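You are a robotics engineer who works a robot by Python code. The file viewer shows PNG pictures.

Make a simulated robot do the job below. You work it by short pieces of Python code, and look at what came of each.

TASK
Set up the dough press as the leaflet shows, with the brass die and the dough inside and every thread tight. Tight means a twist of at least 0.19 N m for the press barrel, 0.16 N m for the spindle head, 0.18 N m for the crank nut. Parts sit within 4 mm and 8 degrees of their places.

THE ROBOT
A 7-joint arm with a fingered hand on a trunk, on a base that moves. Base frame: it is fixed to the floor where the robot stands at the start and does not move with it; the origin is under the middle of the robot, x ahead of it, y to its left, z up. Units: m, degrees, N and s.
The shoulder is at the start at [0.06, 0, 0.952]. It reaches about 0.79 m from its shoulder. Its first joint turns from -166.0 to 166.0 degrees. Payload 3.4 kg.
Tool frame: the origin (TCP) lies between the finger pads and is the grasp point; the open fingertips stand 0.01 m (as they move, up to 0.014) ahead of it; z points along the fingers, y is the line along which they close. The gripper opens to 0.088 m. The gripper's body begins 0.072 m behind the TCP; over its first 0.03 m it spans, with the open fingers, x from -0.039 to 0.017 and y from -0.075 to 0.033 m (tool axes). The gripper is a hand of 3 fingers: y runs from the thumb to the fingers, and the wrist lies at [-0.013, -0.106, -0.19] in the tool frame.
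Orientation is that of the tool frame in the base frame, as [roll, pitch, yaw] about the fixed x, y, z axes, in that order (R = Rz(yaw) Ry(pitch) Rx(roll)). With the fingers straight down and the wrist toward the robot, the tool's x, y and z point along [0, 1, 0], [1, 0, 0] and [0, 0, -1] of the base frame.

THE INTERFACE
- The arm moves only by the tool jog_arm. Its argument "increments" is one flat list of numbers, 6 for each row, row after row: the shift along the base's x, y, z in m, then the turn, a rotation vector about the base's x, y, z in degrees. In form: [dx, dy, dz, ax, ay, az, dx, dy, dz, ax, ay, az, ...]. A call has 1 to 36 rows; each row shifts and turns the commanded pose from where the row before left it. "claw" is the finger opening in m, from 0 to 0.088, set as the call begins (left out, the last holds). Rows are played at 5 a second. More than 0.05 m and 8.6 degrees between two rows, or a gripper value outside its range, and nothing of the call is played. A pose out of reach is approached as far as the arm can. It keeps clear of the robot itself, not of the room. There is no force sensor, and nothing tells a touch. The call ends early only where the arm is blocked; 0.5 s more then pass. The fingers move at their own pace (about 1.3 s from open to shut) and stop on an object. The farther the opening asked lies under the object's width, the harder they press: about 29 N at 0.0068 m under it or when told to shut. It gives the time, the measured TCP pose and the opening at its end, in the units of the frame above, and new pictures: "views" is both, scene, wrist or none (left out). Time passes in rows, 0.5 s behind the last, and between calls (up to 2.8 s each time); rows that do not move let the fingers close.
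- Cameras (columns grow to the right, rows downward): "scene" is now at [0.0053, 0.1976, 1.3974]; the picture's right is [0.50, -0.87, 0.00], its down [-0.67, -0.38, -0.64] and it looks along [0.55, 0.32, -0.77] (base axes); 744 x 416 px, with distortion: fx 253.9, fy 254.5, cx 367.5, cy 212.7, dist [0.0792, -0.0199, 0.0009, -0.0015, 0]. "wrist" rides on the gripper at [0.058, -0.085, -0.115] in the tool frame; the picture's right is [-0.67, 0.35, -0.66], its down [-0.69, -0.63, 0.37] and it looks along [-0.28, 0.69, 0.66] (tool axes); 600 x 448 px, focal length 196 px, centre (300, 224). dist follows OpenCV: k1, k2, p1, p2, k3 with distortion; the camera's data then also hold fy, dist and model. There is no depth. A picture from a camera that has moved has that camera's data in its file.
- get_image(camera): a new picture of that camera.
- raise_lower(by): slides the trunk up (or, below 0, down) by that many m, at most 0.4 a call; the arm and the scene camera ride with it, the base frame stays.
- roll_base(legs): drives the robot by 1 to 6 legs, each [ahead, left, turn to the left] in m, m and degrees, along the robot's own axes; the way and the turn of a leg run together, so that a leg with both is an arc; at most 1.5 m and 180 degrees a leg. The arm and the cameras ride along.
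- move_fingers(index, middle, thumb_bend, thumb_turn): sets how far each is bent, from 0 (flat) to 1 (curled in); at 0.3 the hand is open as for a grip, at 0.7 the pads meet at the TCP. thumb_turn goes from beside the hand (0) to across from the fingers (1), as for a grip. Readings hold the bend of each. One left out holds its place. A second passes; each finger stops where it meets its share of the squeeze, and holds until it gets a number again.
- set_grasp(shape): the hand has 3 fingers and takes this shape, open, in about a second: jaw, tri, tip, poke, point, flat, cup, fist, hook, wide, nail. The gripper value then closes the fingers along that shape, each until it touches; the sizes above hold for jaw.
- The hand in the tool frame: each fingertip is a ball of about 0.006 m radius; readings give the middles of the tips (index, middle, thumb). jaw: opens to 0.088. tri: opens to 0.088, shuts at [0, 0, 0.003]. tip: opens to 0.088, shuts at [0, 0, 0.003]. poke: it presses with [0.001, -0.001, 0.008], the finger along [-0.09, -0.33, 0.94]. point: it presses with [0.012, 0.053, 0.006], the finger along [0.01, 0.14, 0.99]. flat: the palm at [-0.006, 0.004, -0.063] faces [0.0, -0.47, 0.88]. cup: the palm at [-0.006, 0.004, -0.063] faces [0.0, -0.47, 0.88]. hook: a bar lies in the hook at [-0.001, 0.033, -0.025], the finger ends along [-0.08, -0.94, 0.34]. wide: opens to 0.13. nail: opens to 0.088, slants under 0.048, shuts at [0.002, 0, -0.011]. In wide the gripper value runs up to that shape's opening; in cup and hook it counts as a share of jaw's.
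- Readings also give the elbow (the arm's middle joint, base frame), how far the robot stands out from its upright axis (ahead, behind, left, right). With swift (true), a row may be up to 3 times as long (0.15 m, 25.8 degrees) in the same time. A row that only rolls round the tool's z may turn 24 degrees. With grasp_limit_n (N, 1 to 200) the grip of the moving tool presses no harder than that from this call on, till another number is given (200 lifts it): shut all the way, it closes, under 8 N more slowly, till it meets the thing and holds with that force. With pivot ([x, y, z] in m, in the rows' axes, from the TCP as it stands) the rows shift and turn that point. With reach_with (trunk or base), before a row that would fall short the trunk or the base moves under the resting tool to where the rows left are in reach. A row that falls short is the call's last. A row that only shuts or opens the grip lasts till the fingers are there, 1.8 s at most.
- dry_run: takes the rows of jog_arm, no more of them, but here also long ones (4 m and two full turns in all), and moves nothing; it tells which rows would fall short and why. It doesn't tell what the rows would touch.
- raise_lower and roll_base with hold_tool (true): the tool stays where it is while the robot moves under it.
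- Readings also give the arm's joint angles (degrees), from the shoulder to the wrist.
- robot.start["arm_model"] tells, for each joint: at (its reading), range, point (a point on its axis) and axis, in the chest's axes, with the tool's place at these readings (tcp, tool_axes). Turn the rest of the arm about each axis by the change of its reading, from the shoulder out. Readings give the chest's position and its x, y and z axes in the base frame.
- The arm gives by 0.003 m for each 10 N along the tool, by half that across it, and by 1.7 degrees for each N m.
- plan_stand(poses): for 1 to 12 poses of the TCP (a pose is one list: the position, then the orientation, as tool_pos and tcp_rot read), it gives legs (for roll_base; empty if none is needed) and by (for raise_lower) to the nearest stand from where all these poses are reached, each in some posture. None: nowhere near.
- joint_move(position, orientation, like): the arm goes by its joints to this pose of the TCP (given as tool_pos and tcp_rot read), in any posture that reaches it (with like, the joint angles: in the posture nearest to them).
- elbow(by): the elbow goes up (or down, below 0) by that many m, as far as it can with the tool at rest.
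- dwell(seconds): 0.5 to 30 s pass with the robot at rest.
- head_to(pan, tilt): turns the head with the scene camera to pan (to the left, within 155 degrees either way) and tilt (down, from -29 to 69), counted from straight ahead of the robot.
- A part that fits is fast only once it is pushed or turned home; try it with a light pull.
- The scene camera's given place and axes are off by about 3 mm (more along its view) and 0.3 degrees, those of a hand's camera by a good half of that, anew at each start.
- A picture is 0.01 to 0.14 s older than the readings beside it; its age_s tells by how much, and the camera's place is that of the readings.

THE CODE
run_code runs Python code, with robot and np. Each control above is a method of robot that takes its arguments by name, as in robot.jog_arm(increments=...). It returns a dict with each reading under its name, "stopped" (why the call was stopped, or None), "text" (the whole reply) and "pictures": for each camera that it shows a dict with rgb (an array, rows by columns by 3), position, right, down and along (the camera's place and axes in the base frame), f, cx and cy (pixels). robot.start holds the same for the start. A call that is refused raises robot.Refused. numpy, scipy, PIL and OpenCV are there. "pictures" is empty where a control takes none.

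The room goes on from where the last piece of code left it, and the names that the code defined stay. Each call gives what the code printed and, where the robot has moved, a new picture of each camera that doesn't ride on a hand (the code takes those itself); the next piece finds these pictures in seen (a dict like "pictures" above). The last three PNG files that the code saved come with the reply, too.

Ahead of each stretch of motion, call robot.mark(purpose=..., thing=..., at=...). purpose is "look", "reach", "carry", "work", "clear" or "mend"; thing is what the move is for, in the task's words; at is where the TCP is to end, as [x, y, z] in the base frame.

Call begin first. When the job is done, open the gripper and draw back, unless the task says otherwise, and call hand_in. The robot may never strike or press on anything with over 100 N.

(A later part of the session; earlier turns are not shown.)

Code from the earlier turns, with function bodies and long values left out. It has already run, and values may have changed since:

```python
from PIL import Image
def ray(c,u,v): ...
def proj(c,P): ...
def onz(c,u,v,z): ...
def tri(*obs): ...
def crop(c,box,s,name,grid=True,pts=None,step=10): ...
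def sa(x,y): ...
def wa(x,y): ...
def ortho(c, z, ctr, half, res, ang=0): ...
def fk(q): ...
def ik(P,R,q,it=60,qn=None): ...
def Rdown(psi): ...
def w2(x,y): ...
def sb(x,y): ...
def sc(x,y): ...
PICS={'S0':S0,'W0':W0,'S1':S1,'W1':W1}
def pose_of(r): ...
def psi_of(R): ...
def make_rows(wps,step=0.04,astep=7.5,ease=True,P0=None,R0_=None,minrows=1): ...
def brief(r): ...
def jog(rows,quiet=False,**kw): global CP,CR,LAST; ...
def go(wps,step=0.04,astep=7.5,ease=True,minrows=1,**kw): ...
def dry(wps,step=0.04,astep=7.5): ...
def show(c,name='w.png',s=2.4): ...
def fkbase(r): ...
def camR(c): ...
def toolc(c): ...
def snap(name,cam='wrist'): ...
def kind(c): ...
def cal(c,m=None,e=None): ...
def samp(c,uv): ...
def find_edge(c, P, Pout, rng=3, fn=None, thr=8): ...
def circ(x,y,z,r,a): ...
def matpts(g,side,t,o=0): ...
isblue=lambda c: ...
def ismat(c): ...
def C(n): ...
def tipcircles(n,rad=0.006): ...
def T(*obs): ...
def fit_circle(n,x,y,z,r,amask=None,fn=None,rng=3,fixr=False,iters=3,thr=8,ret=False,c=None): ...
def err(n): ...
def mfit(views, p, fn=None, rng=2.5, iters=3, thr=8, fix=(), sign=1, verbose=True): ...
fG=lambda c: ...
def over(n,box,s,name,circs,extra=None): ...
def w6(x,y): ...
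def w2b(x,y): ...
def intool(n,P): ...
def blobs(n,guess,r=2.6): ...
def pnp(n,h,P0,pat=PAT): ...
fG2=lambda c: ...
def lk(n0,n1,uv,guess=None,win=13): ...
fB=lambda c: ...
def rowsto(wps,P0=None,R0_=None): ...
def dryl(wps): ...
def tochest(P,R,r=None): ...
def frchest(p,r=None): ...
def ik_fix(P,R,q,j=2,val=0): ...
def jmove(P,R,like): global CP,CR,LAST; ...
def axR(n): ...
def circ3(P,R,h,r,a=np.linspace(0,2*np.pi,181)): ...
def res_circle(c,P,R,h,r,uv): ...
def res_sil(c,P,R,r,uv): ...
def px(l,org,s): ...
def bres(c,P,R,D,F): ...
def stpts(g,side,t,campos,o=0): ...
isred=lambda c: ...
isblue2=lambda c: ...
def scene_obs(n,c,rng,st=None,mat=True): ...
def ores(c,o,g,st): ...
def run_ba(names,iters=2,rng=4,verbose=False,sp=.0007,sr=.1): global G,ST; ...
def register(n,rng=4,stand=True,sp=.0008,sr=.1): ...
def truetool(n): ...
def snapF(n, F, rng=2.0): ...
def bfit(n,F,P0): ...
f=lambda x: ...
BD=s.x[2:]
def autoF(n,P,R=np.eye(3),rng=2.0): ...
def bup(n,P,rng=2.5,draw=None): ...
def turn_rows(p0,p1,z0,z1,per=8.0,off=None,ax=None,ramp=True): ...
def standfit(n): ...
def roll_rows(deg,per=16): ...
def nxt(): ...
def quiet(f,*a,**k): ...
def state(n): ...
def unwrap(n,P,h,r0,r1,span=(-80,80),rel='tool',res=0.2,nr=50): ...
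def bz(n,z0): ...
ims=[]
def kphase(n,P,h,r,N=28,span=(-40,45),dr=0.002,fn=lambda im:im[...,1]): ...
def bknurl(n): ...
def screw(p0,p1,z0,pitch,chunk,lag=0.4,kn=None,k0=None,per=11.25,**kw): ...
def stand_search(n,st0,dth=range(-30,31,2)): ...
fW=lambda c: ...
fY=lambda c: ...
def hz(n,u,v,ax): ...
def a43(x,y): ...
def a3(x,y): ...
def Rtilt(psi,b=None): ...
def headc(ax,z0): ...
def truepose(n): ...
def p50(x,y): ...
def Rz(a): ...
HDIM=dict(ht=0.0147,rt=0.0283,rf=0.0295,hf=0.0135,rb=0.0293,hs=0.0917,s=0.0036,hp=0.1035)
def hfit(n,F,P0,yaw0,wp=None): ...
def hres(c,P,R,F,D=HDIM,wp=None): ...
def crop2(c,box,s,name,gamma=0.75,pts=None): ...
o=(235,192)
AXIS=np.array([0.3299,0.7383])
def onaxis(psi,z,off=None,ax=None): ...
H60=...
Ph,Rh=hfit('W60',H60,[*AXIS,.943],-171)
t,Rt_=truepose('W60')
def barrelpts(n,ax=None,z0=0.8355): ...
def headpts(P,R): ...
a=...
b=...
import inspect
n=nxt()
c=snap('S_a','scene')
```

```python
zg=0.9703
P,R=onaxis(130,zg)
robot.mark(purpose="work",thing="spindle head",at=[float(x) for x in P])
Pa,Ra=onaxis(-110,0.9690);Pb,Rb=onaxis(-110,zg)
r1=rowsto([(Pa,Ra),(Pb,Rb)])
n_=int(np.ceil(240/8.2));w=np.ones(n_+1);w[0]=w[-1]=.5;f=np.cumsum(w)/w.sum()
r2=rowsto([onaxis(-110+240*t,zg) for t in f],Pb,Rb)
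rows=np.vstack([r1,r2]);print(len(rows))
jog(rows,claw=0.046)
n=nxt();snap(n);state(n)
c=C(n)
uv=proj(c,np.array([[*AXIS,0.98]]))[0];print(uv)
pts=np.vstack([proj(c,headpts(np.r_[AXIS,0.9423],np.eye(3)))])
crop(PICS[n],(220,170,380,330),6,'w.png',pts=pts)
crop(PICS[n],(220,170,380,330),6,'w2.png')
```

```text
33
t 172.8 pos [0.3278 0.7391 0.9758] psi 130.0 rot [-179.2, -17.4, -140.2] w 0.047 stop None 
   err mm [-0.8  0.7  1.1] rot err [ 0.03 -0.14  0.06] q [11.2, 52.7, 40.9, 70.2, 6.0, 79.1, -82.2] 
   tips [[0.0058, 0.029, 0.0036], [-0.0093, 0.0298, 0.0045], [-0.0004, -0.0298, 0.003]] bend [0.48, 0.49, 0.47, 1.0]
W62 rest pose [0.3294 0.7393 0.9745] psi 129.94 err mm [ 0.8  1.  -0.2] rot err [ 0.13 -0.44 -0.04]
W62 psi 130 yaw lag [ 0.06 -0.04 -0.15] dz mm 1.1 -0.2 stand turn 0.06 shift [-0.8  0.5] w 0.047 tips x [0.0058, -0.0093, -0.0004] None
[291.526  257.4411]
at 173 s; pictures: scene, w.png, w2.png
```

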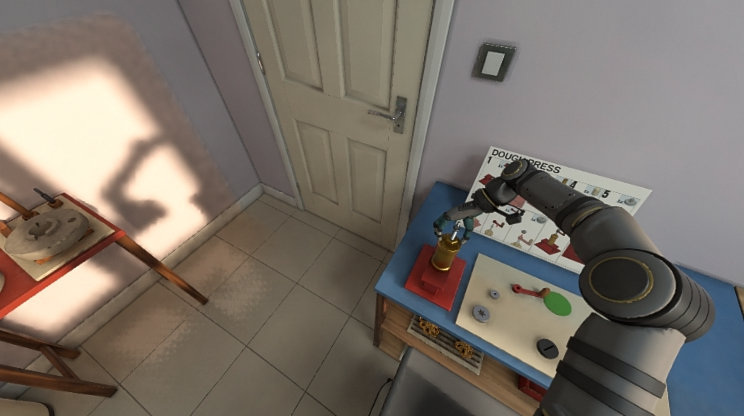

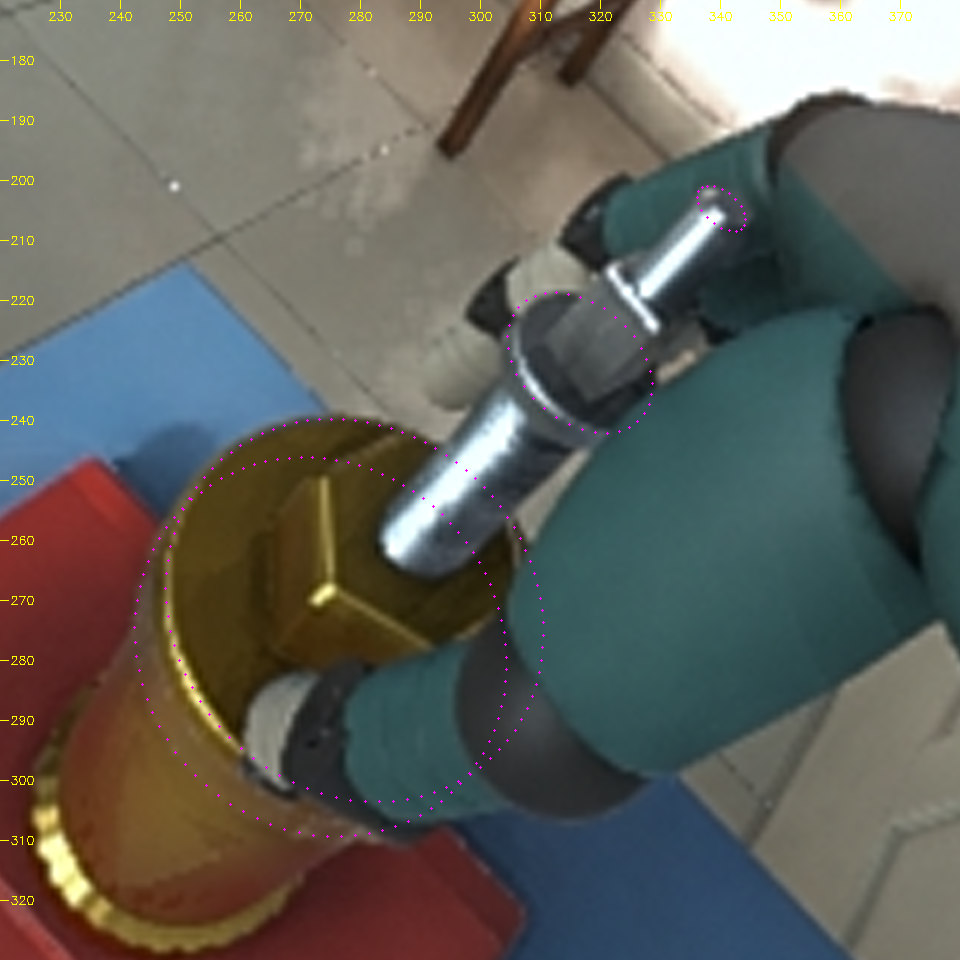

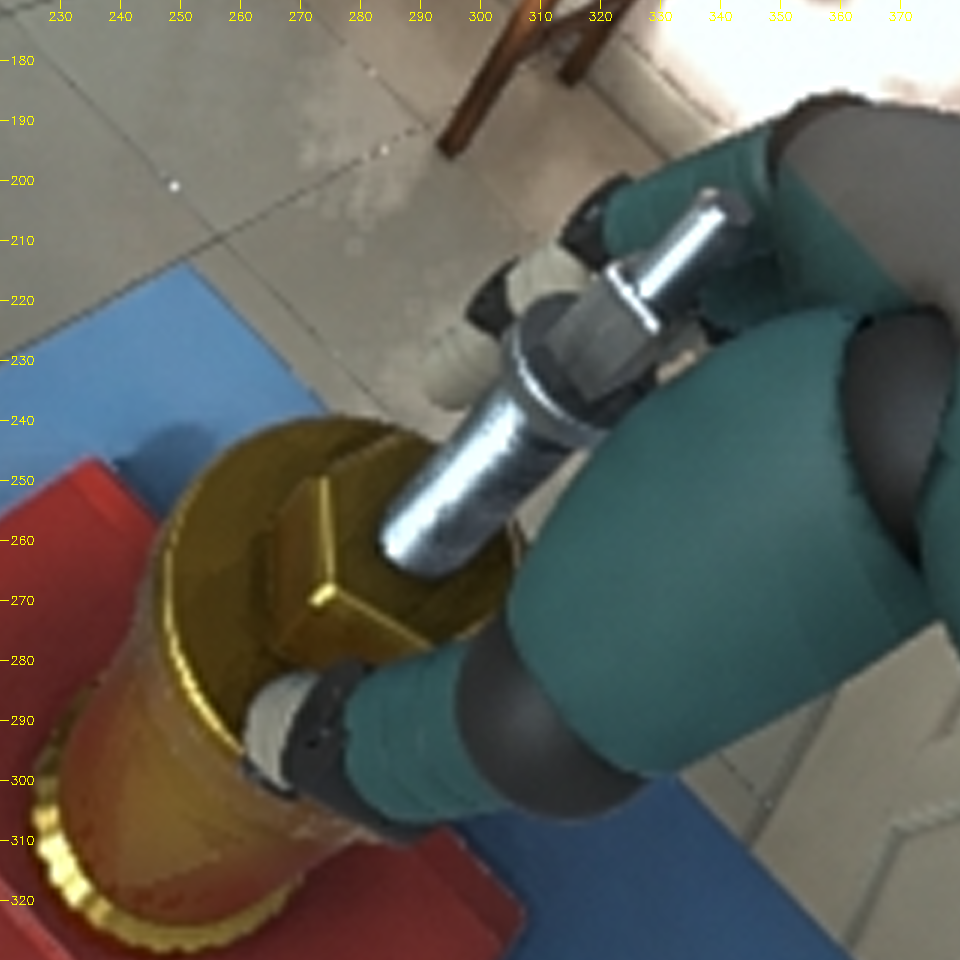

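```python
P,R=onaxis(-110,zg-0.0021)
robot.mark(purpose="work",thing="spindle head",at=[float(x) for x in P])
n_=int(np.ceil(240/8.2));w=np.ones(n_+1);w[0]=w[-1]=.5;f=np.cumsum(w)/w.sum()
rows=np.vstack([np.zeros((3,6)),rowsto([onaxis(130-240*t,zg-0.0021*t) for t in f])]);print(len(rows))
jog(rows,claw=0.021)
n=nxt();snap(n);state(n)
c=C(n)
pts=np.vstack([proj(c,headpts(np.r_[AXIS,0.9402],np.eye(3)))])
crop(PICS[n],(220,170,380,330),6,'w.png',pts=pts)
```

```text
34
t 181.7 pos [0.3292 0.7368 0.9705] psi -109.9 rot [-179.4, -17.8, -20.1] w 0.0238 stop None 
   err mm [-1.3 -0.3 -2.1] rot err [-0.21 -0.21  0.1 ] q [-68.8, 71.5, -71.1, 62.1, 30.7, 104.4, 148.4] 
   tips [[0.0042, 0.0179, 0.0029], [-0.0094, 0.0188, 0.0029], [0.0002, -0.0184, 0.0019]] bend [0.6, 0.59, 0.58, 1.0]
W63 rest pose [0.3304 0.7377 0.9728] psi -110.02 err mm [-0.2  0.5  0.2] rot err [-0.16 -0.01 -0.  ]
W63 psi -110 yaw lag [ 0.1  -0.   -0.07] dz mm -2.1 0.2 stand turn 0.11 shift [-1.   1.4] w 0.0238 tips x [0.0042, -0.0094, 0.0002] None
at 182 s; pictures: scene, w.png
```

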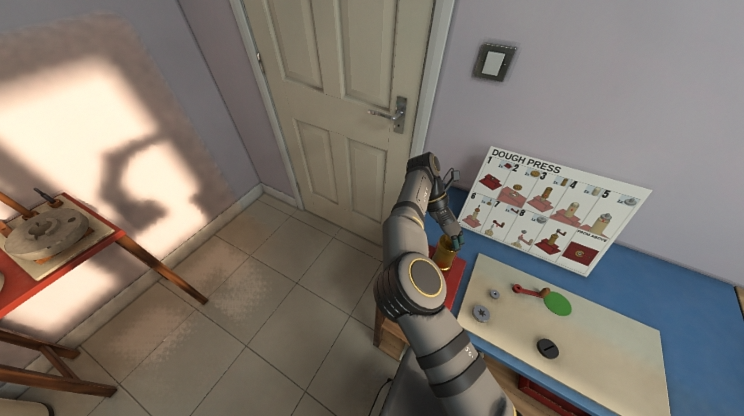

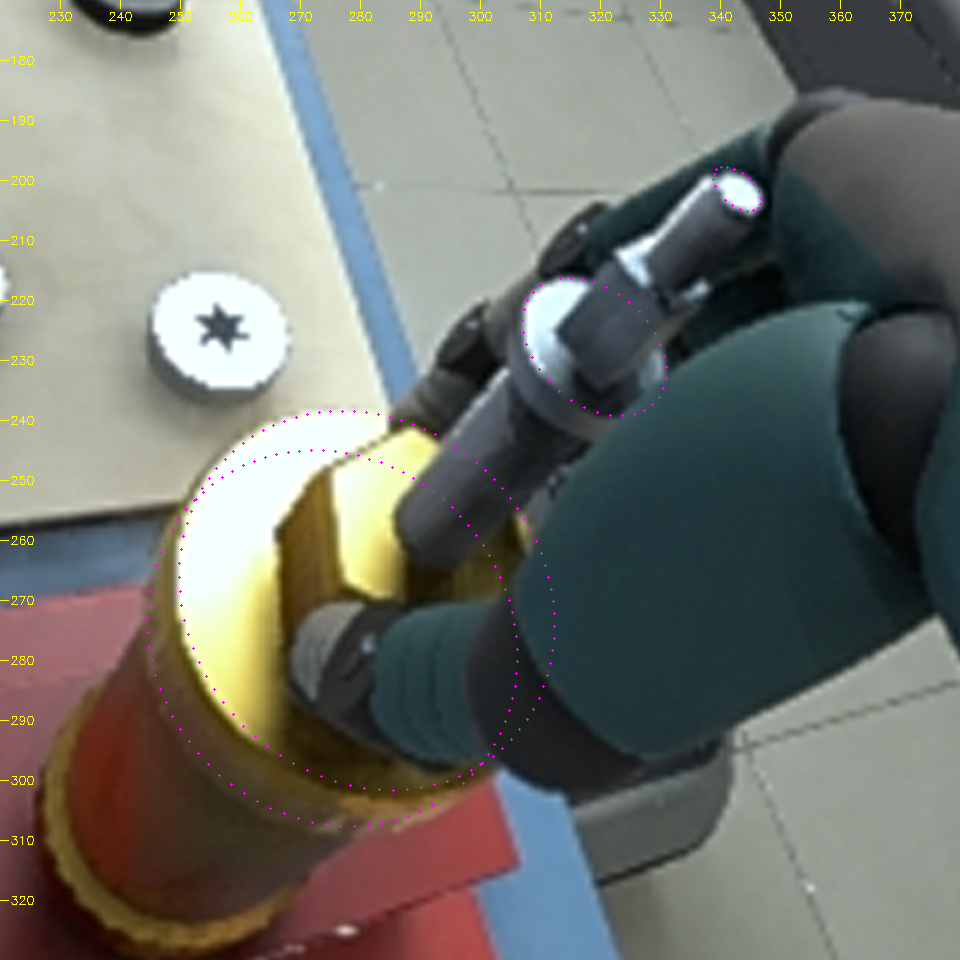

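```python
def windback(p0,p1,zg,claw=0.046):
    P,R=onaxis(p1,zg)
    robot.mark(purpose="work",thing="spindle head",at=[float(x) for x in P])
    Pb,Rb=onaxis(p0,zg)
    r1=np.vstack([rowsto([(Pb,Rb)]),np.zeros((1,6))])
    n_=int(np.ceil(abs(p1-p0)/8.2));w=np.ones(n_+1);w[0]=w[-1]=.5;f=np.cumsum(w)/w.sum()
    r2=rowsto([onaxis(p0+(p1-p0)*t,zg) for t in f],Pb,Rb)
    jog(np.vstack([r1,r2]),claw=claw,quiet=True)
zg=0.9703-0.0021
windback(-110,130,zg)
n=nxt();snap(n);state(n)
crop(PICS[n],(220,170,380,330),6,'w0.png',pts=proj(C(n),headpts(np.r_[AXIS,0.9402],np.eye(3))))
P,R=onaxis(-110,zg-0.0021)
robot.mark(purpose="work",thing="spindle head",at=[float(x) for x in P])
n_=int(np.ceil(80/8.2));w=np.ones(n_+1);w[0]=w[-1]=.5;f=np.cumsum(w)/w.sum()
rows=np.vstack([np.zeros((3,6)),rowsto([onaxis(130-80*t,zg-0.0007*t) for t in f])])
jog(rows,claw=0.021,quiet=True)
n=nxt();snap(n);e,t=state(n)
p,z=50,zg-0.0007
if e<0.4 and abs(t)<1.5:
    p,z,names=screw(p,-110,z,0.0032,40);n=names[-1]
print(p,z)
zb=0.9402-(130-p)/360*0.0032
crop(PICS[n],(220,170,380,330),6,'w.png',pts=proj(C(n),headpts(np.r_[AXIS,zb],np.eye(3))));print(zb)
```

```text
W64 rest pose [0.3281 0.7386 0.9719] psi 130.13 err mm [-0.5  0.2 -0.7] rot err [-0.02 -0.3   0.15]
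W64 psi 130 yaw lag [0.06 0.15 0.04] dz mm -0.1 -0.7 stand turn 0.07 shift [-1.   0.2] w 0.0466 tips x [0.0045, -0.0091, -0.0001] None
W65 rest pose [0.3322 0.7371 0.9722] psi 49.85 err mm [ 2.5 -2.5  0.3] rot err [-0.23 -0.09 -0.14]
W65 psi 50 yaw lag [ 0.03 -0.14 -0.02] dz mm -0.4 0.3 stand turn -0.05 shift [ 0.3 -0.1] w 0.0222 tips x [0.0054, -0.0094, 0.0001] None
W66 psi 10 yaw lag [-0.31 -0.2  -0.16] dz mm -1.2 -0.1 stand turn 0.06 shift [0.  0.5] w 0.024 tips x [0.0045, -0.0094, 0.0] None
W67 psi -30 yaw lag [-0.08 -0.16 -0.14] dz mm 0.4 -0.6 stand turn -0.09 shift [-0.4  0.7] w 0.0235 tips x [0.0049, -0.0083, 0.0] None
W68 psi -70 yaw lag [-0.01 -0.06 -0.06] dz mm -0.4 -0.6 stand turn -0.25 shift [-0.5  0.6] w 0.0235 tips x [0.0049, -0.0097, 0.0] None
W69 psi -110 yaw lag [0.22 0.1  0.31] dz mm -1.1 -1.0 stand turn 0.13 shift [-0.3  1.3] w 0.0224 tips x [0.0033, -0.0089, 0.0005] None
-110 0.9660777777777778
0.9380666666666667
at 202 s; pictures: scene, w0.png, w.png
```

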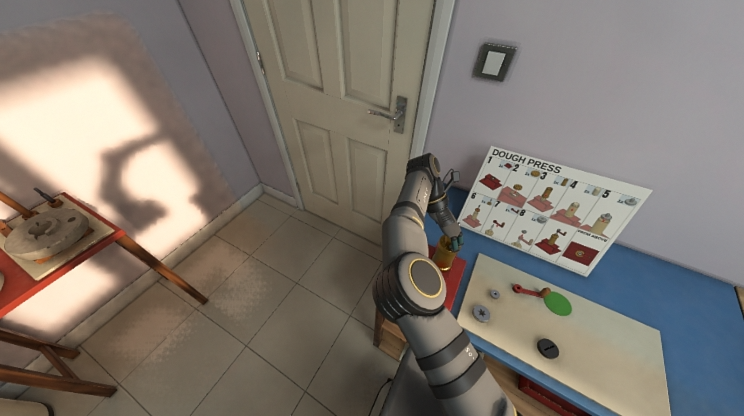

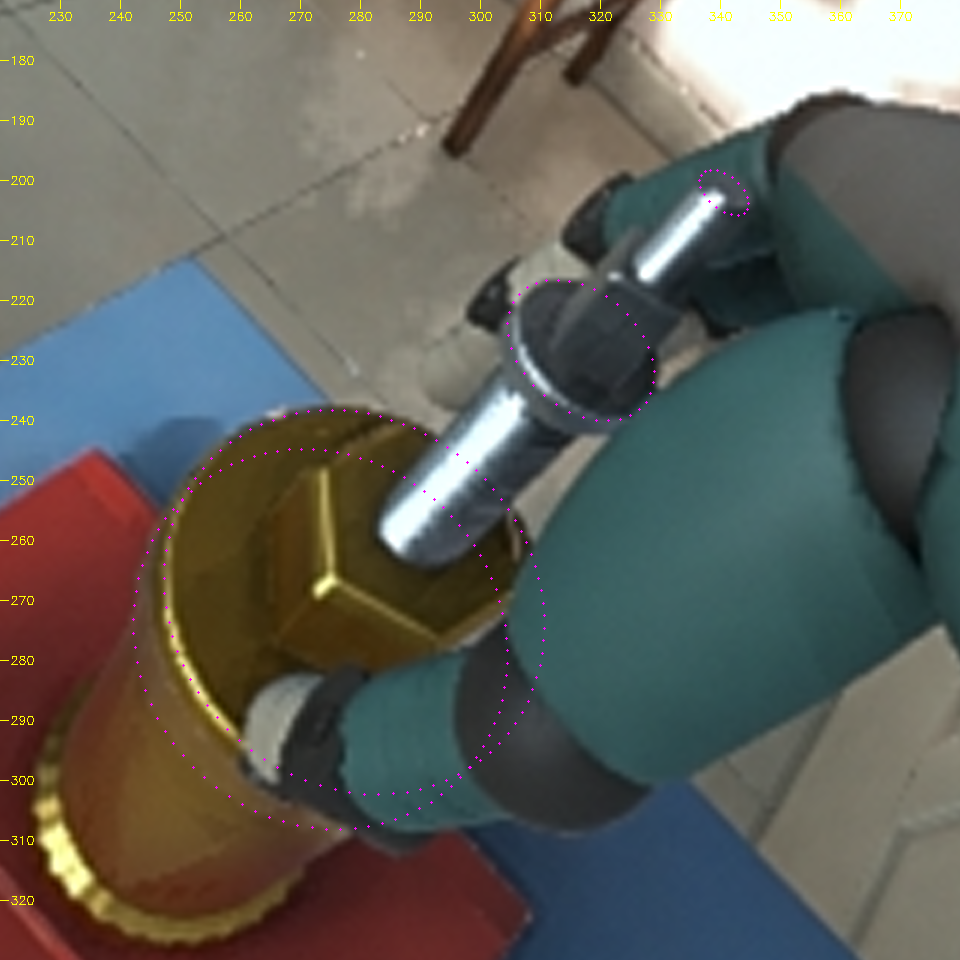

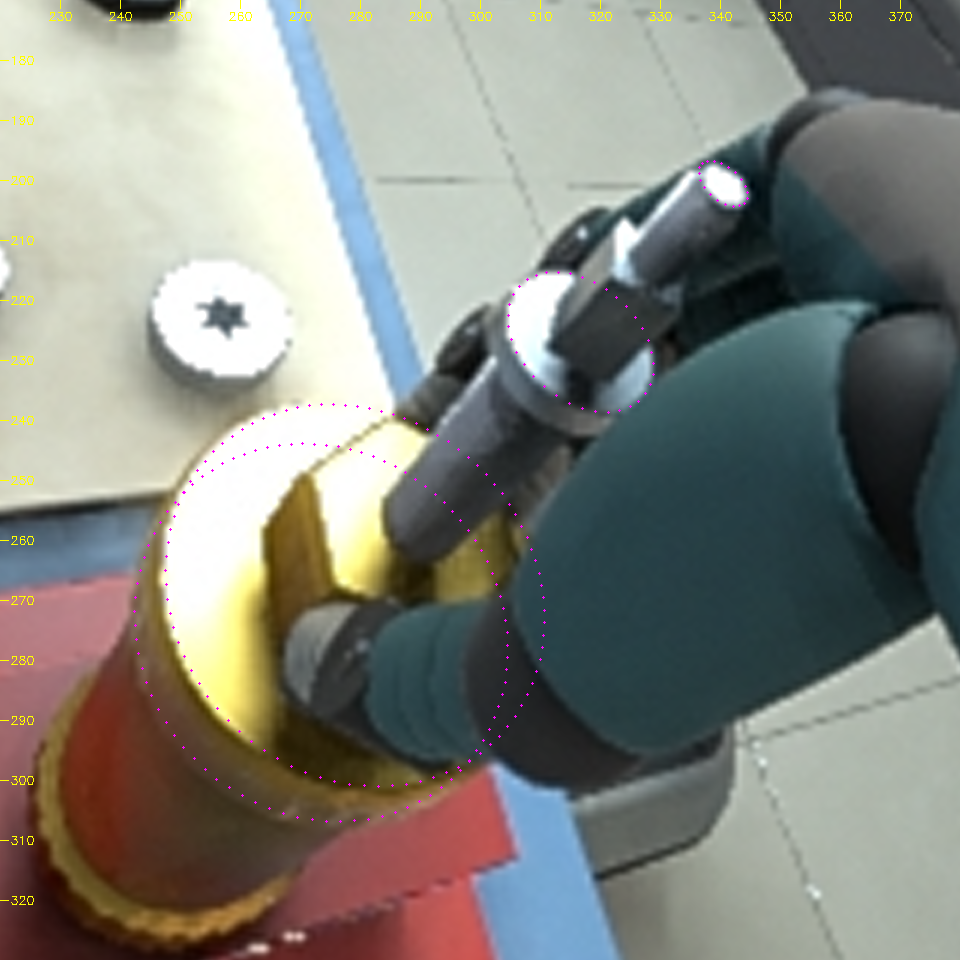

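```python
def hexyaw(n,uvs,zb):
    c=C(n);out=[]
    for uv in uvs:
        p=onz(c,uv,zb+0.0343);d=p[:2]-AXIS;out.append((round(float(np.degrees(np.arctan2(d[1],d[0]))),1),round(float(np.linalg.norm(d)*1e3),1)))
    return out
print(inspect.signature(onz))
print('W63',hexyaw('W63',[(288.5,241),(275,248),(277,267)],0.9402))
print('W69',hexyaw('W69',[(285,239.5),(271,249),(275.5,268)],0.9381))
print('W64',hexyaw('W64',[(273.8,248),(275,267),(293.5,277)],0.9402))
ims=[crop(PICS[k],(245,190,355,300),5,None) for k in ('W63','W68','W69')]
Image.fromarray(np.hstack(ims)).save('w.png')
for k in ('W65','W66','W67','W68','W69'): print(k,PICS[k]['tips'].tolist())
```

```text
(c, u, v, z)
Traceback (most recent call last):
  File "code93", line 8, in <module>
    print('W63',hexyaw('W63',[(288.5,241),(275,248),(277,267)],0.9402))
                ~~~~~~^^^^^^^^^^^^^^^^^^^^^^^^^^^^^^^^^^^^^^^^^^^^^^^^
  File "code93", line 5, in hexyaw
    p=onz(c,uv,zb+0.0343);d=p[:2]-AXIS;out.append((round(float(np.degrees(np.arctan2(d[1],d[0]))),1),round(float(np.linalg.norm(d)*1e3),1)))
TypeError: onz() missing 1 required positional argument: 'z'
at 202 s; pictures: none, as the robot has not moved
```

```python
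def hexyaw(n,uvs,zb):
    c=C(n);out=[]
    for uv in uvs:
        p=onz(c,uv[0],uv[1],zb+0.0343);d=p[:2]-AXIS;out.append((round(float(np.degrees(np.arctan2(d[1],d[0]))),1),round(float(np.linalg.norm(d)*1e3),1)))
    return out
print('W63',hexyaw('W63',[(288.5,241),(275,248),(277,267)],0.9402))
print('W69',hexyaw('W69',[(285,239.5),(271,249),(275.5,268)],0.9381))
print('W64',hexyaw('W64',[(273.8,248),(275,267),(293.5,277)],0.9402))
ims=[crop(PICS[k],(245,190,355,300),5,None) for k in ('W63','W68','W69')]
Image.fromarray(np.hstack(ims)).save('w.png')
for k in ('W65','W66','W67','W68','W69'): print(k,PICS[k]['tips'].tolist())
```

```text
W63 [(-73.6, 14.7), (-16.2, 15.2), (44.6, 15.6)]
W69 [(-68.1, 15.2), (-7.4, 16.0), (50.1, 15.9)]
W64 [(-138.8, 14.6), (-75.9, 15.0), (-14.1, 15.3)]
W65 [[0.0054, 0.0165, 0.0043], [-0.0094, 0.017, 0.0036], [0.0001, -0.0211, 0.0028]]
W66 [[0.0045, 0.0174, 0.0027], [-0.0094, 0.0184, 0.0031], [0.0, -0.02, 0.0017]]
W67 [[0.0049, 0.0156, 0.003], [-0.0083, 0.0167, 0.0031], [0.0, -0.02, 0.0017]]
W68 [[0.0049, 0.0156, 0.003], [-0.0097, 0.0166, 0.0032], [0.0, -0.02, 0.0017]]
W69 [[0.0033, 0.0171, 0.0039], [-0.0089, 0.017, 0.0037], [0.0005, -0.0194, 0.0029]]
at 202 s; pictures: w.png
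```

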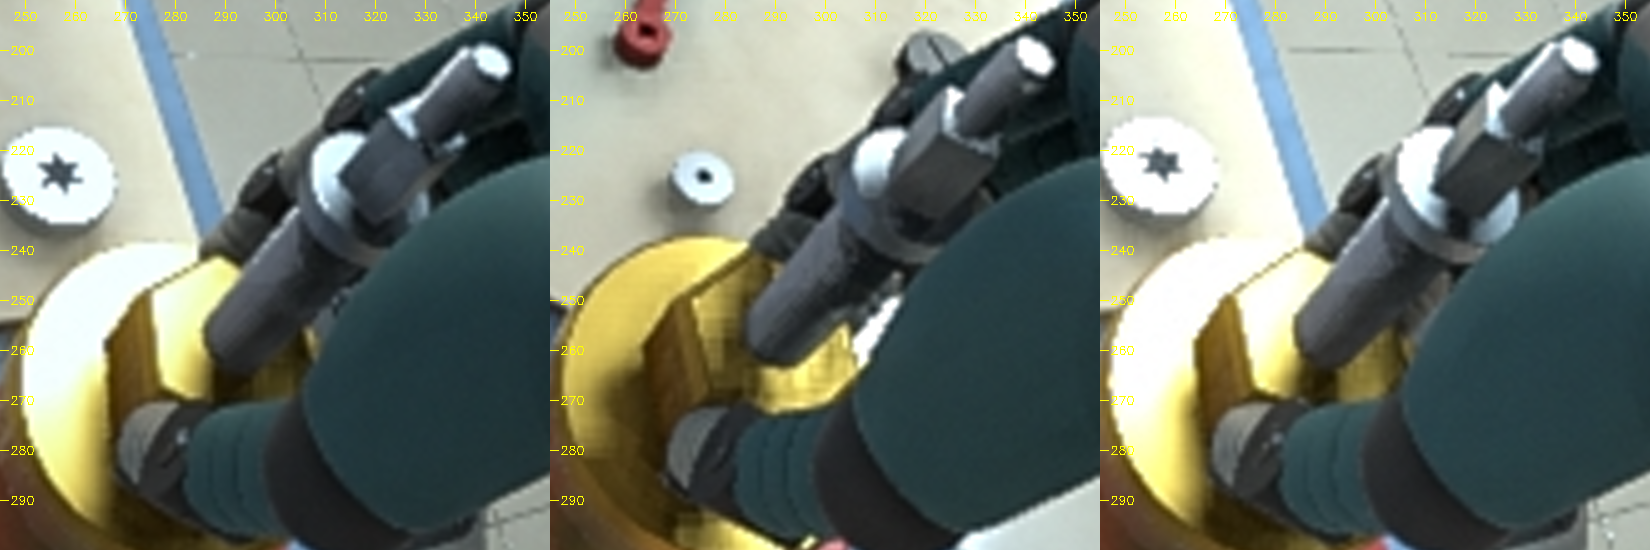

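```python
def hexpts(zb,yaw,ax=AXIS):
    a=np.radians(yaw+30+60*np.arange(7));r=0.0158
    P=np.c_[ax[0]+r*np.cos(a),ax[1]+r*np.sin(a),np.full(7,zb+0.0340)]
    return np.vstack([np.linspace(P[i],P[i+1],8) for i in range(6)])
ims=[]
for k,p in zip(('W64','W65','W66','W67','W68','W69'),(130,50,10,-30,-70,-110)):
    zb=0.9402-(130-p)/360*0.0032
    ims.append(crop(PICS[k],(255,228,315,288),9,None,pts=proj(C(k),hexpts(zb,p+5))))
Image.fromarray(np.vstack([np.hstack(ims[:3]),np.hstack(ims[3:])])).save('w.png')
```

```text
at 202 s; pictures: w.png
```

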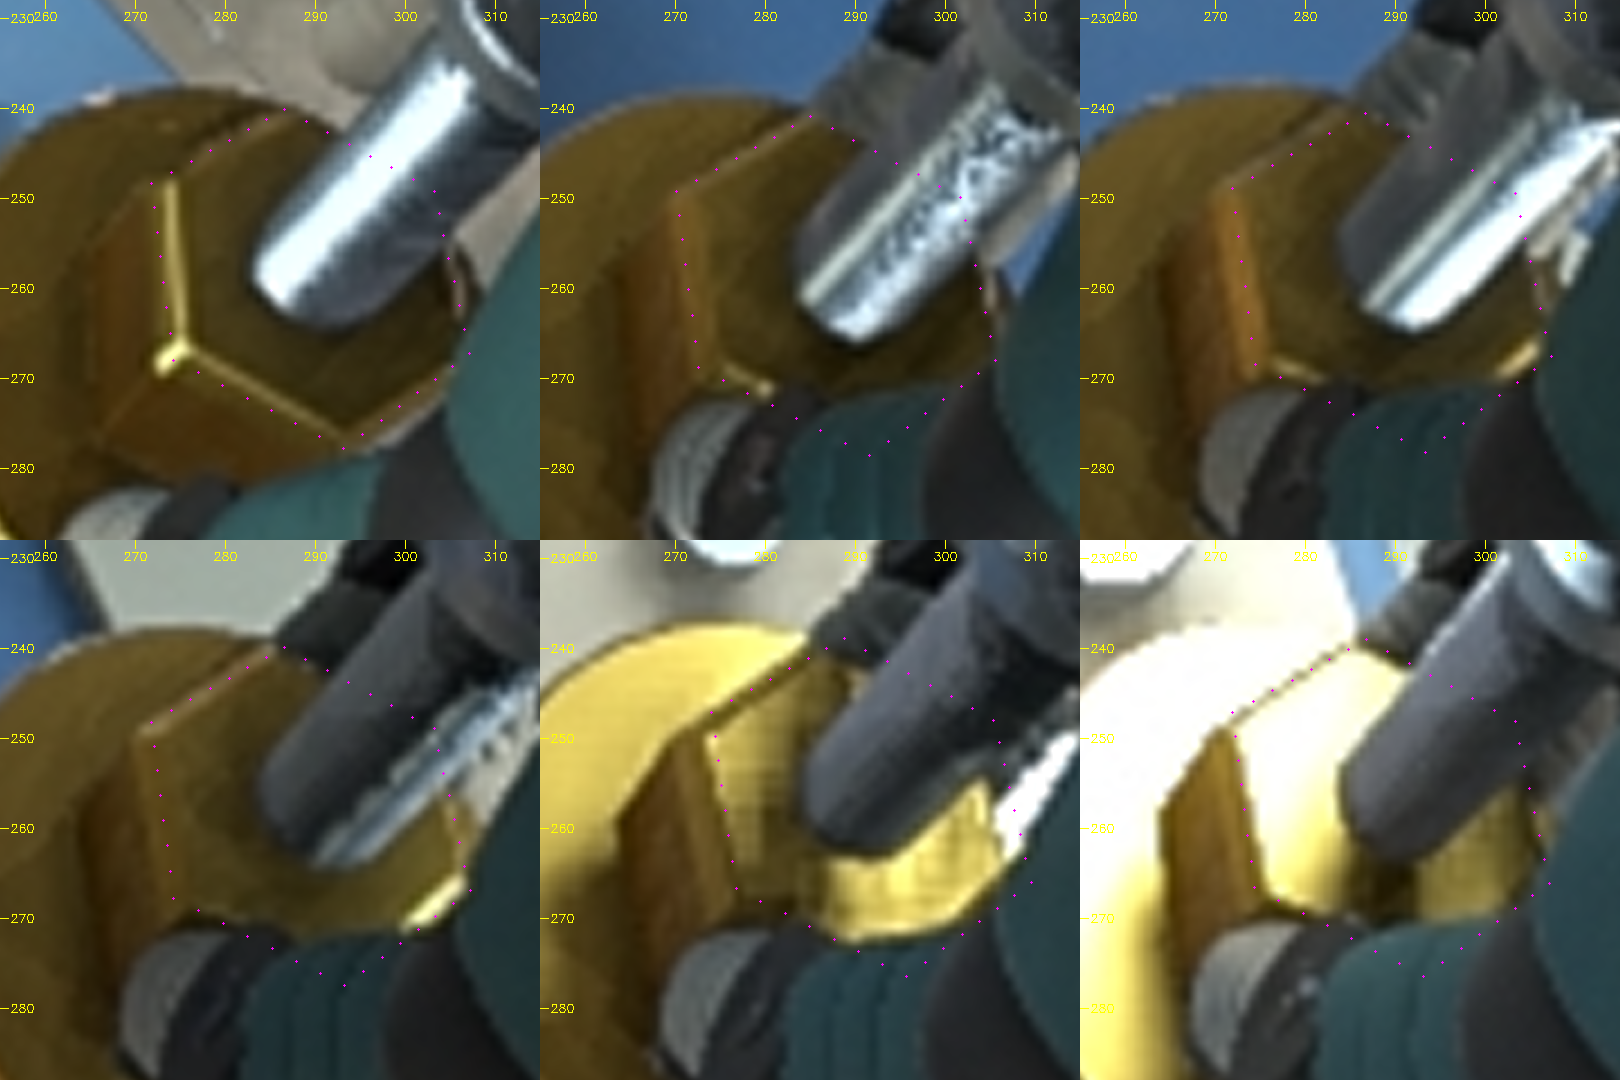

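```python
rows=turn_rows(-110,-124,z,z-0.0001,per=7,ramp=False)
t=robot.dry_run(increments=[float(x) for x in rows.ravel()])['text'];print(t[:300])
if 'short' not in t[:200] or 'none' in t[:200].lower() or 'no row' in t[:200].lower():
    robot.mark(purpose="work",thing="spindle head",at=[float(x) for x in onaxis(-124,z)[0]])
    jog(rows);p=-124;z-=0.0001
    n=nxt();snap(n);state(n)
    crop(PICS[n],(240,215,330,305),10,'w.png',pts=proj(C(n),hexpts(0.938,p+12)))
```

```text
every row is in reach
fingertips at the last pose, as now bent (base frame): [[0.324, 0.721, 0.966], [0.314, 0.728, 0.963], [0.342, 0.753, 0.967]]
t 203.3 pos [0.3285 0.7389 0.9688] psi -123.9 rot [-179.2, -17.3, -34.1] w 0.0238 stop None 
   err mm [-1.7  1.9 -1.6] rot err [0.18 0.15 0.16] q [-61.2, 72.8, -68.3, 53.2, 35.7, 112.8, 161.5] 
   tips [[0.0033, 0.0171, 0.0039], [-0.0089, 0.017, 0.0037], [0.0003, -0.0191, 0.002]] bend [0.6, 0.6, 0.59, 1.0]
W70 rest pose [0.3303 0.7395 0.9693] psi -123.87 err mm [ 0.1  2.5 -1.1] rot err [0.56 0.14 0.16]
W70 psi -124 yaw lag [0.16 0.16 0.35] dz mm -1.6 -1.1 stand turn 0.06 shift [-0.1  1.2] w 0.0238 tips x [0.0033, -0.0089, 0.0003] None
at 203 s; pictures: scene, w.png
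```

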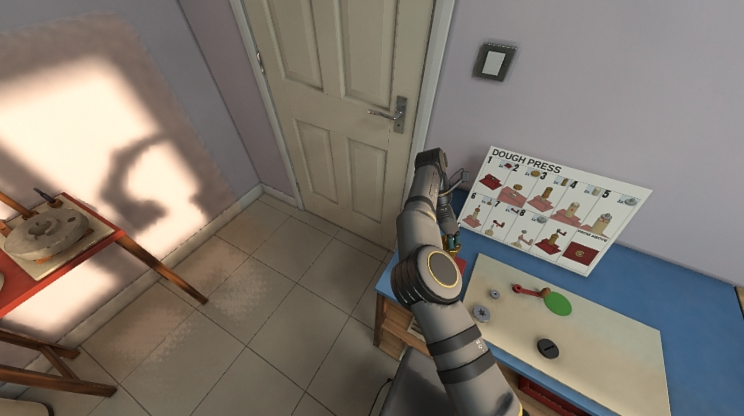

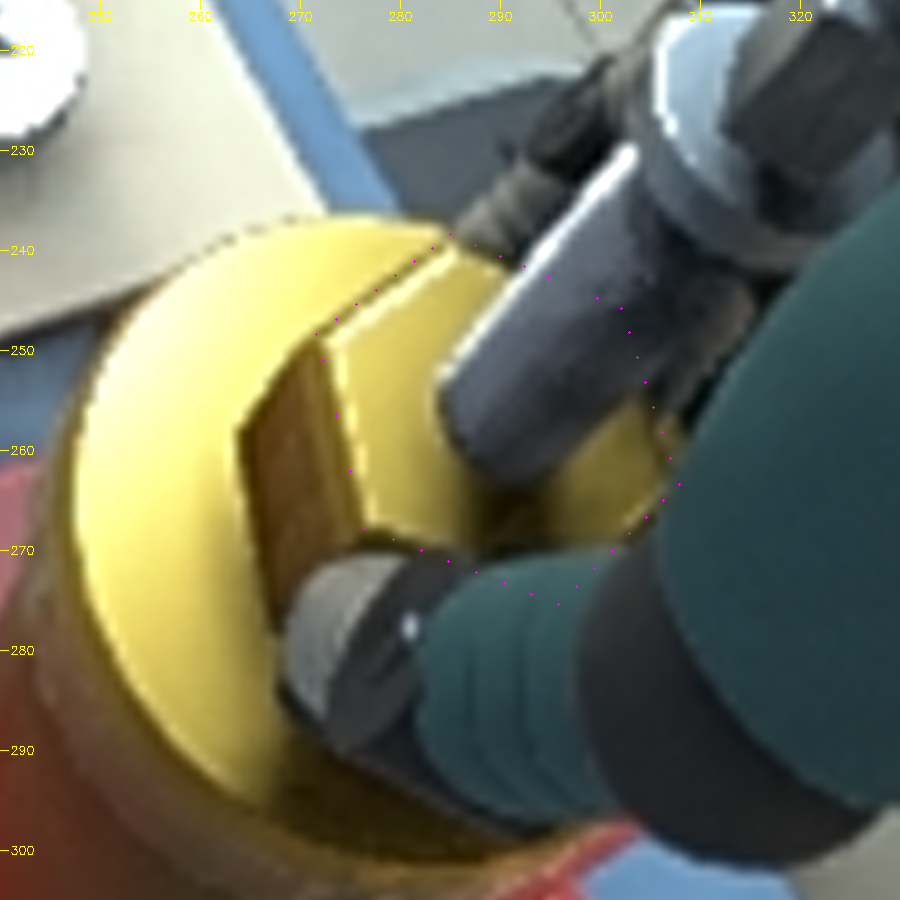

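```python
zg=z-0.0002
windback(-124,128,zg)
n=nxt();snap(n);state(n)
crop(PICS[n],(240,190,360,310),8,'w0.png',pts=np.vstack([proj(C(n),headpts(np.r_[AXIS,0.938],np.eye(3))),proj(C(n),hexpts(0.938,128))]))
P,R=onaxis(-110,zg-0.0021)
robot.mark(purpose="work",thing="spindle head",at=[float(x) for x in P])
rows=np.vstack([np.zeros((3,6)),turn_rows(128,98,zg,zg-0.00027,per=8.2,ramp=False)])
jog(rows,claw=0.021,quiet=True)
n=nxt();snap(n);e,t=state(n)
p,z=98,zg-0.00027
names=[n]
if e<0.3 and abs(t)<1.5:
    p,z,nm=screw(p,-22,z,0.0032,30,lag=0.3);names+=nm;n=names[-1]
print(p,z)
ims=[]
for k in names:
    pp=psi_of(PICS[k]['cmd'][1]);zb=0.938-(128-pp)/360*0.0032
    ims.append(crop(PICS[k],(255,228,315,288),9,None,pts=proj(C(k),hexpts(zb,pp+5))))
while len(ims)<6: ims.append(np.zeros_like(ims[0]))
Image.fromarray(np.vstack([np.hstack(ims[:3]),np.hstack(ims[3:])])).save('w.png')
```

```text
W71 rest pose [0.3284 0.7397 0.9687] psi 127.90 err mm [-0.2  1.3 -1.5] rot err [ 0.04 -0.17 -0.08]
W71 psi 128 yaw lag [-0.24 -0.08 -0.2 ] dz mm -1.1 -1.5 stand turn 0.12 shift [-0.9  0.2] w 0.0467 tips x [0.0046, -0.0079, 0.0003] None
W72 rest pose [0.3293 0.74   0.9685] psi 98.16 err mm [ 0.5  0.9 -1.4] rot err [-0.5  -0.17  0.17]
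W72 psi 98 yaw lag [0.12 0.17 0.24] dz mm -1.8 -1.4 stand turn -0.13 shift [-0.5  1.2] w 0.0236 tips x [0.0042, -0.0096, -0.0011] None
W73 psi 68 yaw lag [0.29 0.28 0.41] dz mm -2.0 -0.9 stand turn -0.29 shift [0.  0.6] w 0.0243 tips x [0.0042, -0.0088, -0.0017] None
W74 psi 38 yaw lag [0.23 0.09 0.27] dz mm -2.1 -2.0 stand turn -0.08 shift [-0.4  1.7] w 0.0243 tips x [0.0042, -0.0088, 0.0004] None
W75 psi 8 yaw lag [0.2  0.08 0.2 ] dz mm -2.2 -2.9 stand turn -0.01 shift [0.2 0.5] w 0.0246 tips x [0.0039, -0.0098, 0.0004] None
W76 psi -22 yaw lag [0.46 0.36 0.32] dz mm -0.9 -2.2 stand turn 0.13 shift [-0.1  0.1] w 0.024 tips x [0.0048, -0.009, -0.002] None
-22 0.9644411111111113
at 222 s; pictures: scene, w0.png, w.png
```

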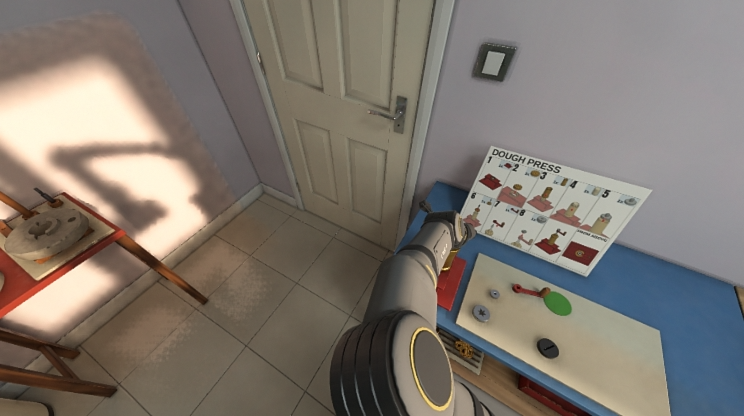

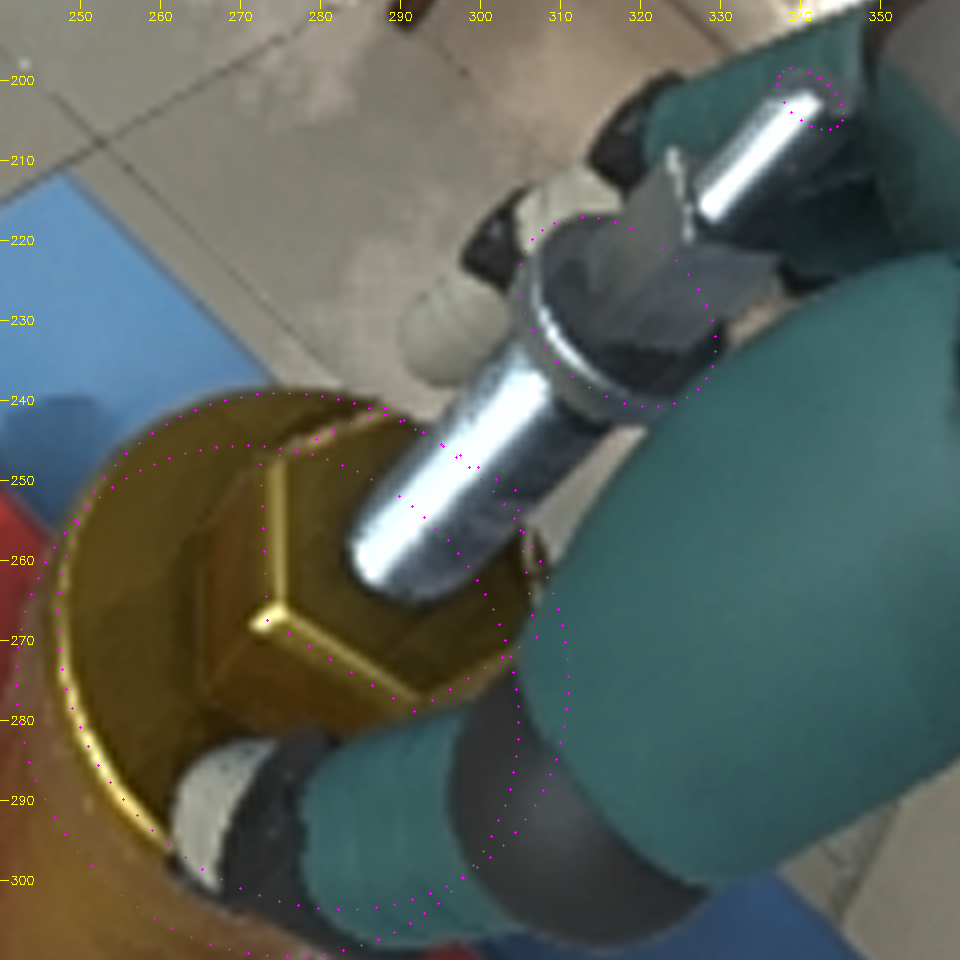

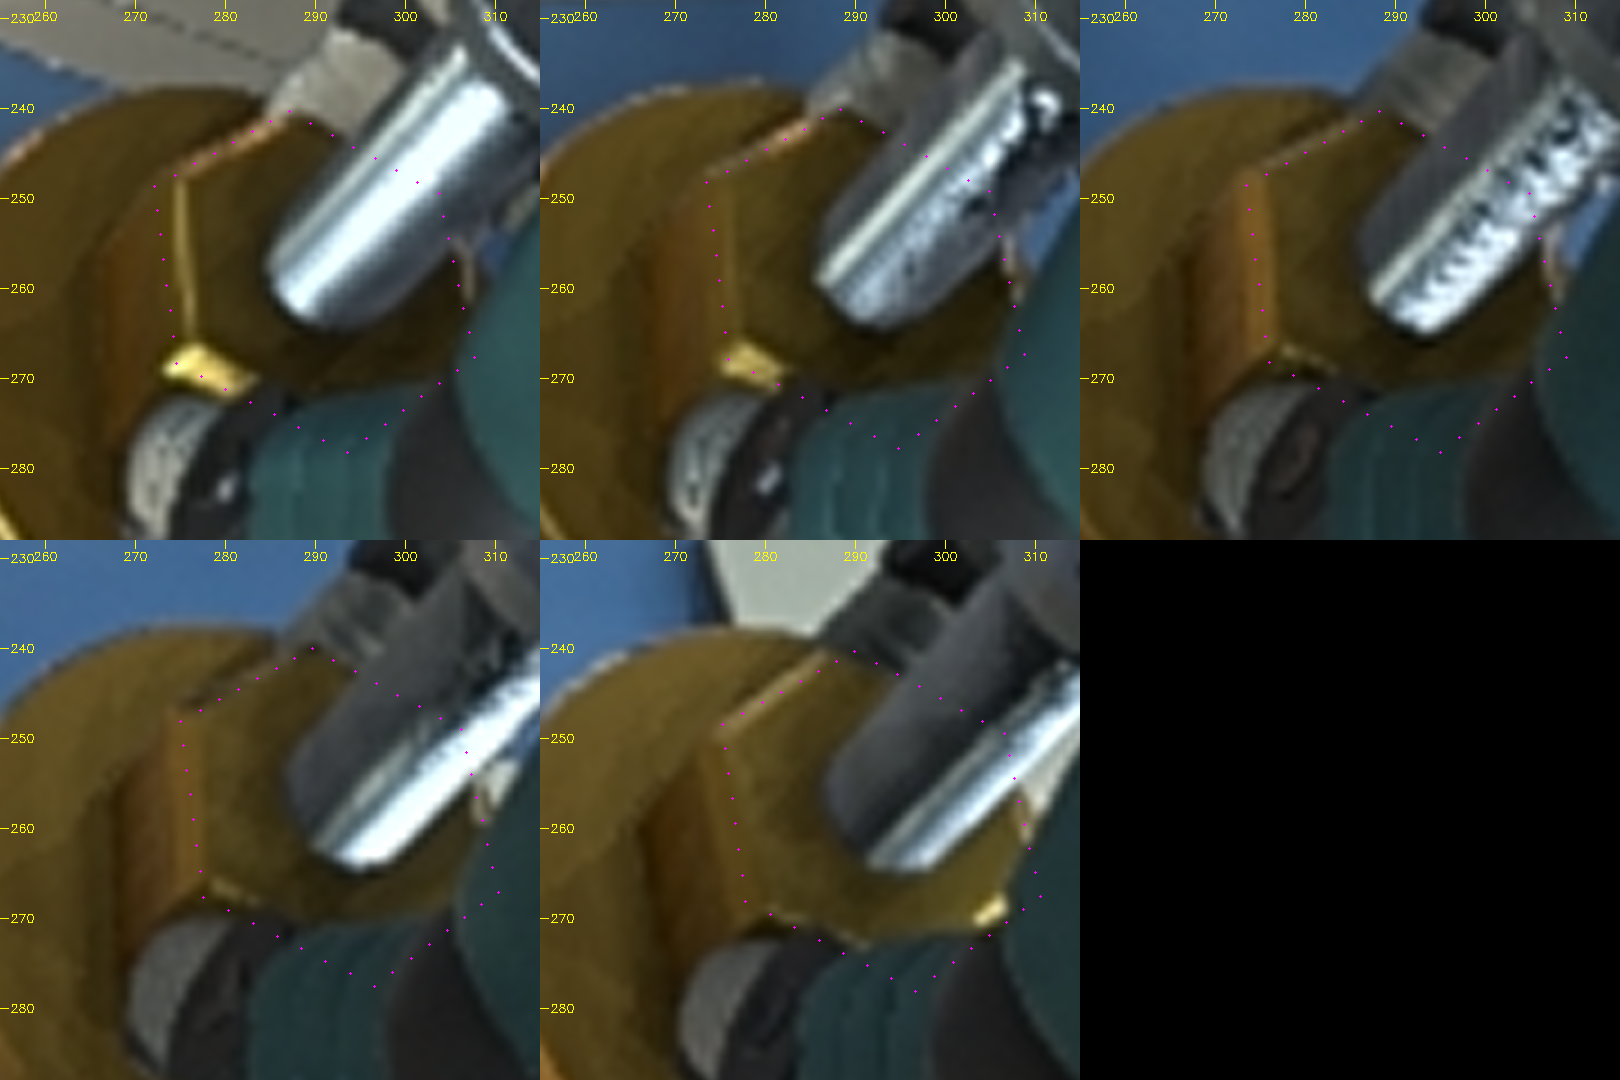

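```python
robot.mark(purpose="work",thing="spindle head",at=[float(x) for x in onaxis(-32,z)[0]])
jog(turn_rows(-22,-32,z,z,per=5,ramp=False));p=-32
n=nxt();snap(n);state(n)
ims=[crop(PICS[k],(250,190,355,295),7,None,pts=proj(C(k),hexpts(0.9367,-22+11))) for k in ('W76',n)]
Image.fromarray(np.hstack(ims)).save('w.png')
```

```text
t 222.7 pos [0.3289 0.7367 0.9669] psi -31.4 rot [-179.2, -17.4, 58.4] w 0.0245 stop None 
   err mm [-2.3 -2.  -1.9] rot err [-0.08  0.12  0.66] q [-101.8, 53.2, -78.3, 114.2, 25.3, 36.2, 80.4] 
   tips [[0.0051, 0.0171, 0.0031], [-0.009, 0.0179, 0.0028], [-0.0027, -0.0182, 0.0026]] bend [0.61, 0.59, 0.6, 1.0]
W77 rest pose [0.3296 0.7385 0.9671] psi -31.49 err mm [-1.6 -0.2 -1.7] rot err [-0.14  0.34  0.53]
W77 psi -32 yaw lag [0.66 0.53 0.58] dz mm -1.9 -1.7 stand turn -0.09 shift [0.1 0.1] w 0.0245 tips x [0.0051, -0.009, -0.0027] None
at 223 s; pictures: scene, w.png
```

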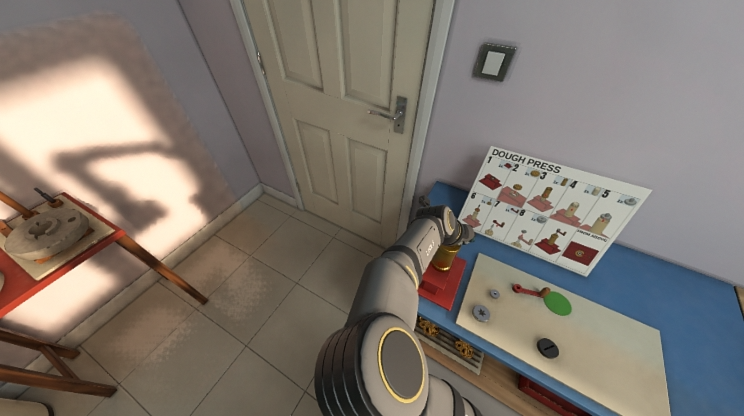

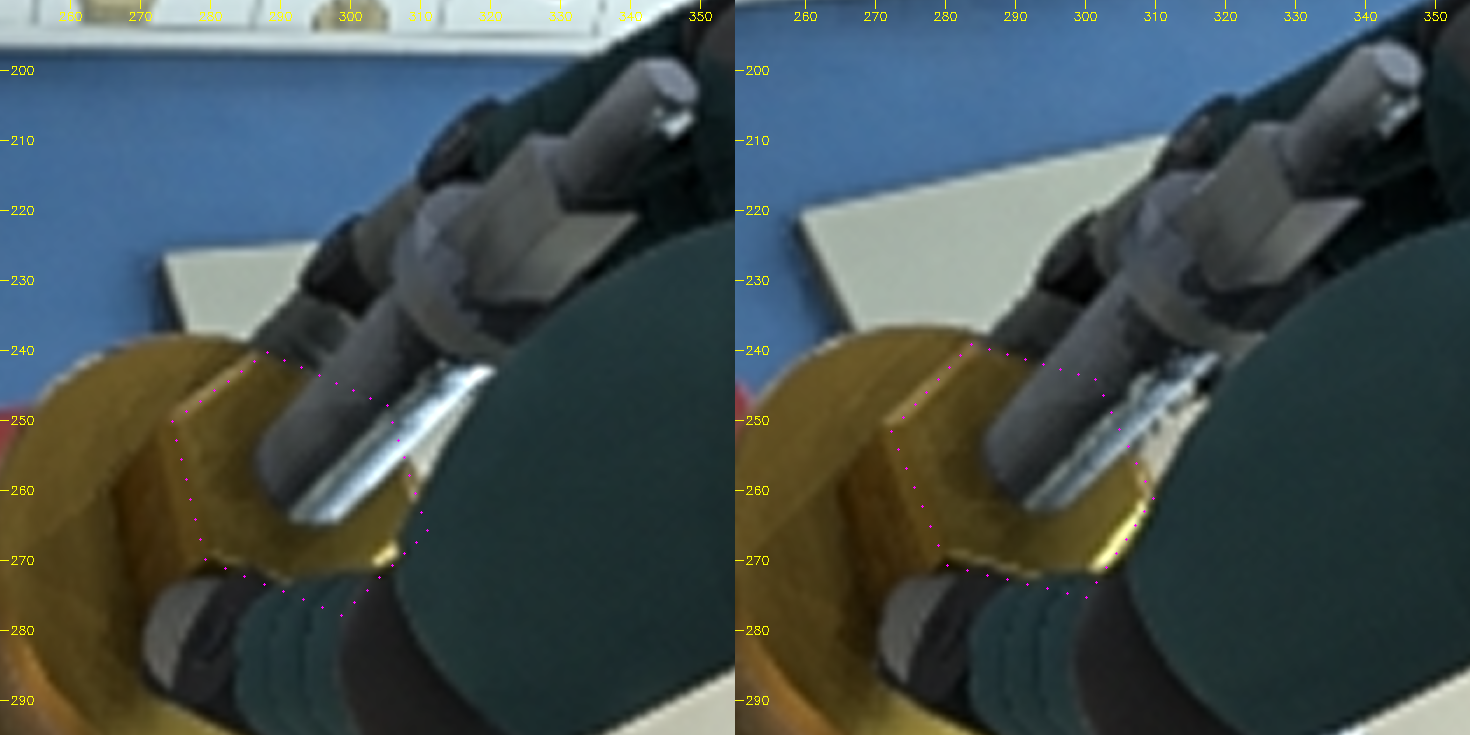

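```python
robot.mark(purpose="work",thing="spindle head",at=[float(x) for x in onaxis(-37,z)[0]])
jog(turn_rows(-32,-37,z,z,per=5,ramp=False));p=-37
n=nxt();snap(n);state(n)
ims=[crop(PICS[k],(250,190,355,295),7,None,pts=proj(C(k),hexpts(0.9367,-22+11))) for k in ('W77',n)]
Image.fromarray(np.hstack(ims)).save('w.png')
Image.fromarray(PICS[n]['rgb']).resize((1200,896),Image.BICUBIC).save('w2.png')
```

```text
t 223.6 pos [0.3288 0.7367 0.9668] psi -36.2 rot [-179.4, -17.3, 53.6] w 0.0245 stop None 
   err mm [-2.4 -1.8 -2. ] rot err [-0.26  0.04  0.8 ] q [-101.2, 56.2, -78.7, 111.6, 25.8, 40.9, 84.9] 
   tips [[0.0051, 0.0171, 0.0031], [-0.009, 0.0179, 0.0028], [-0.0027, -0.0182, 0.0026]] bend [0.6, 0.59, 0.6, 1.0]
W78 rest pose [0.3293 0.7394 0.9677] psi -36.24 err mm [-1.9  0.9 -1.2] rot err [-0.17  0.37  0.78]
W78 psi -37 yaw lag [0.8  0.78 0.84] dz mm -2.0 -1.2 stand turn -0.06 shift [-0.1  0.8] w 0.0245 tips x [0.0051, -0.009, -0.0027] None
at 224 s; pictures: scene, w.png, w2.png
```

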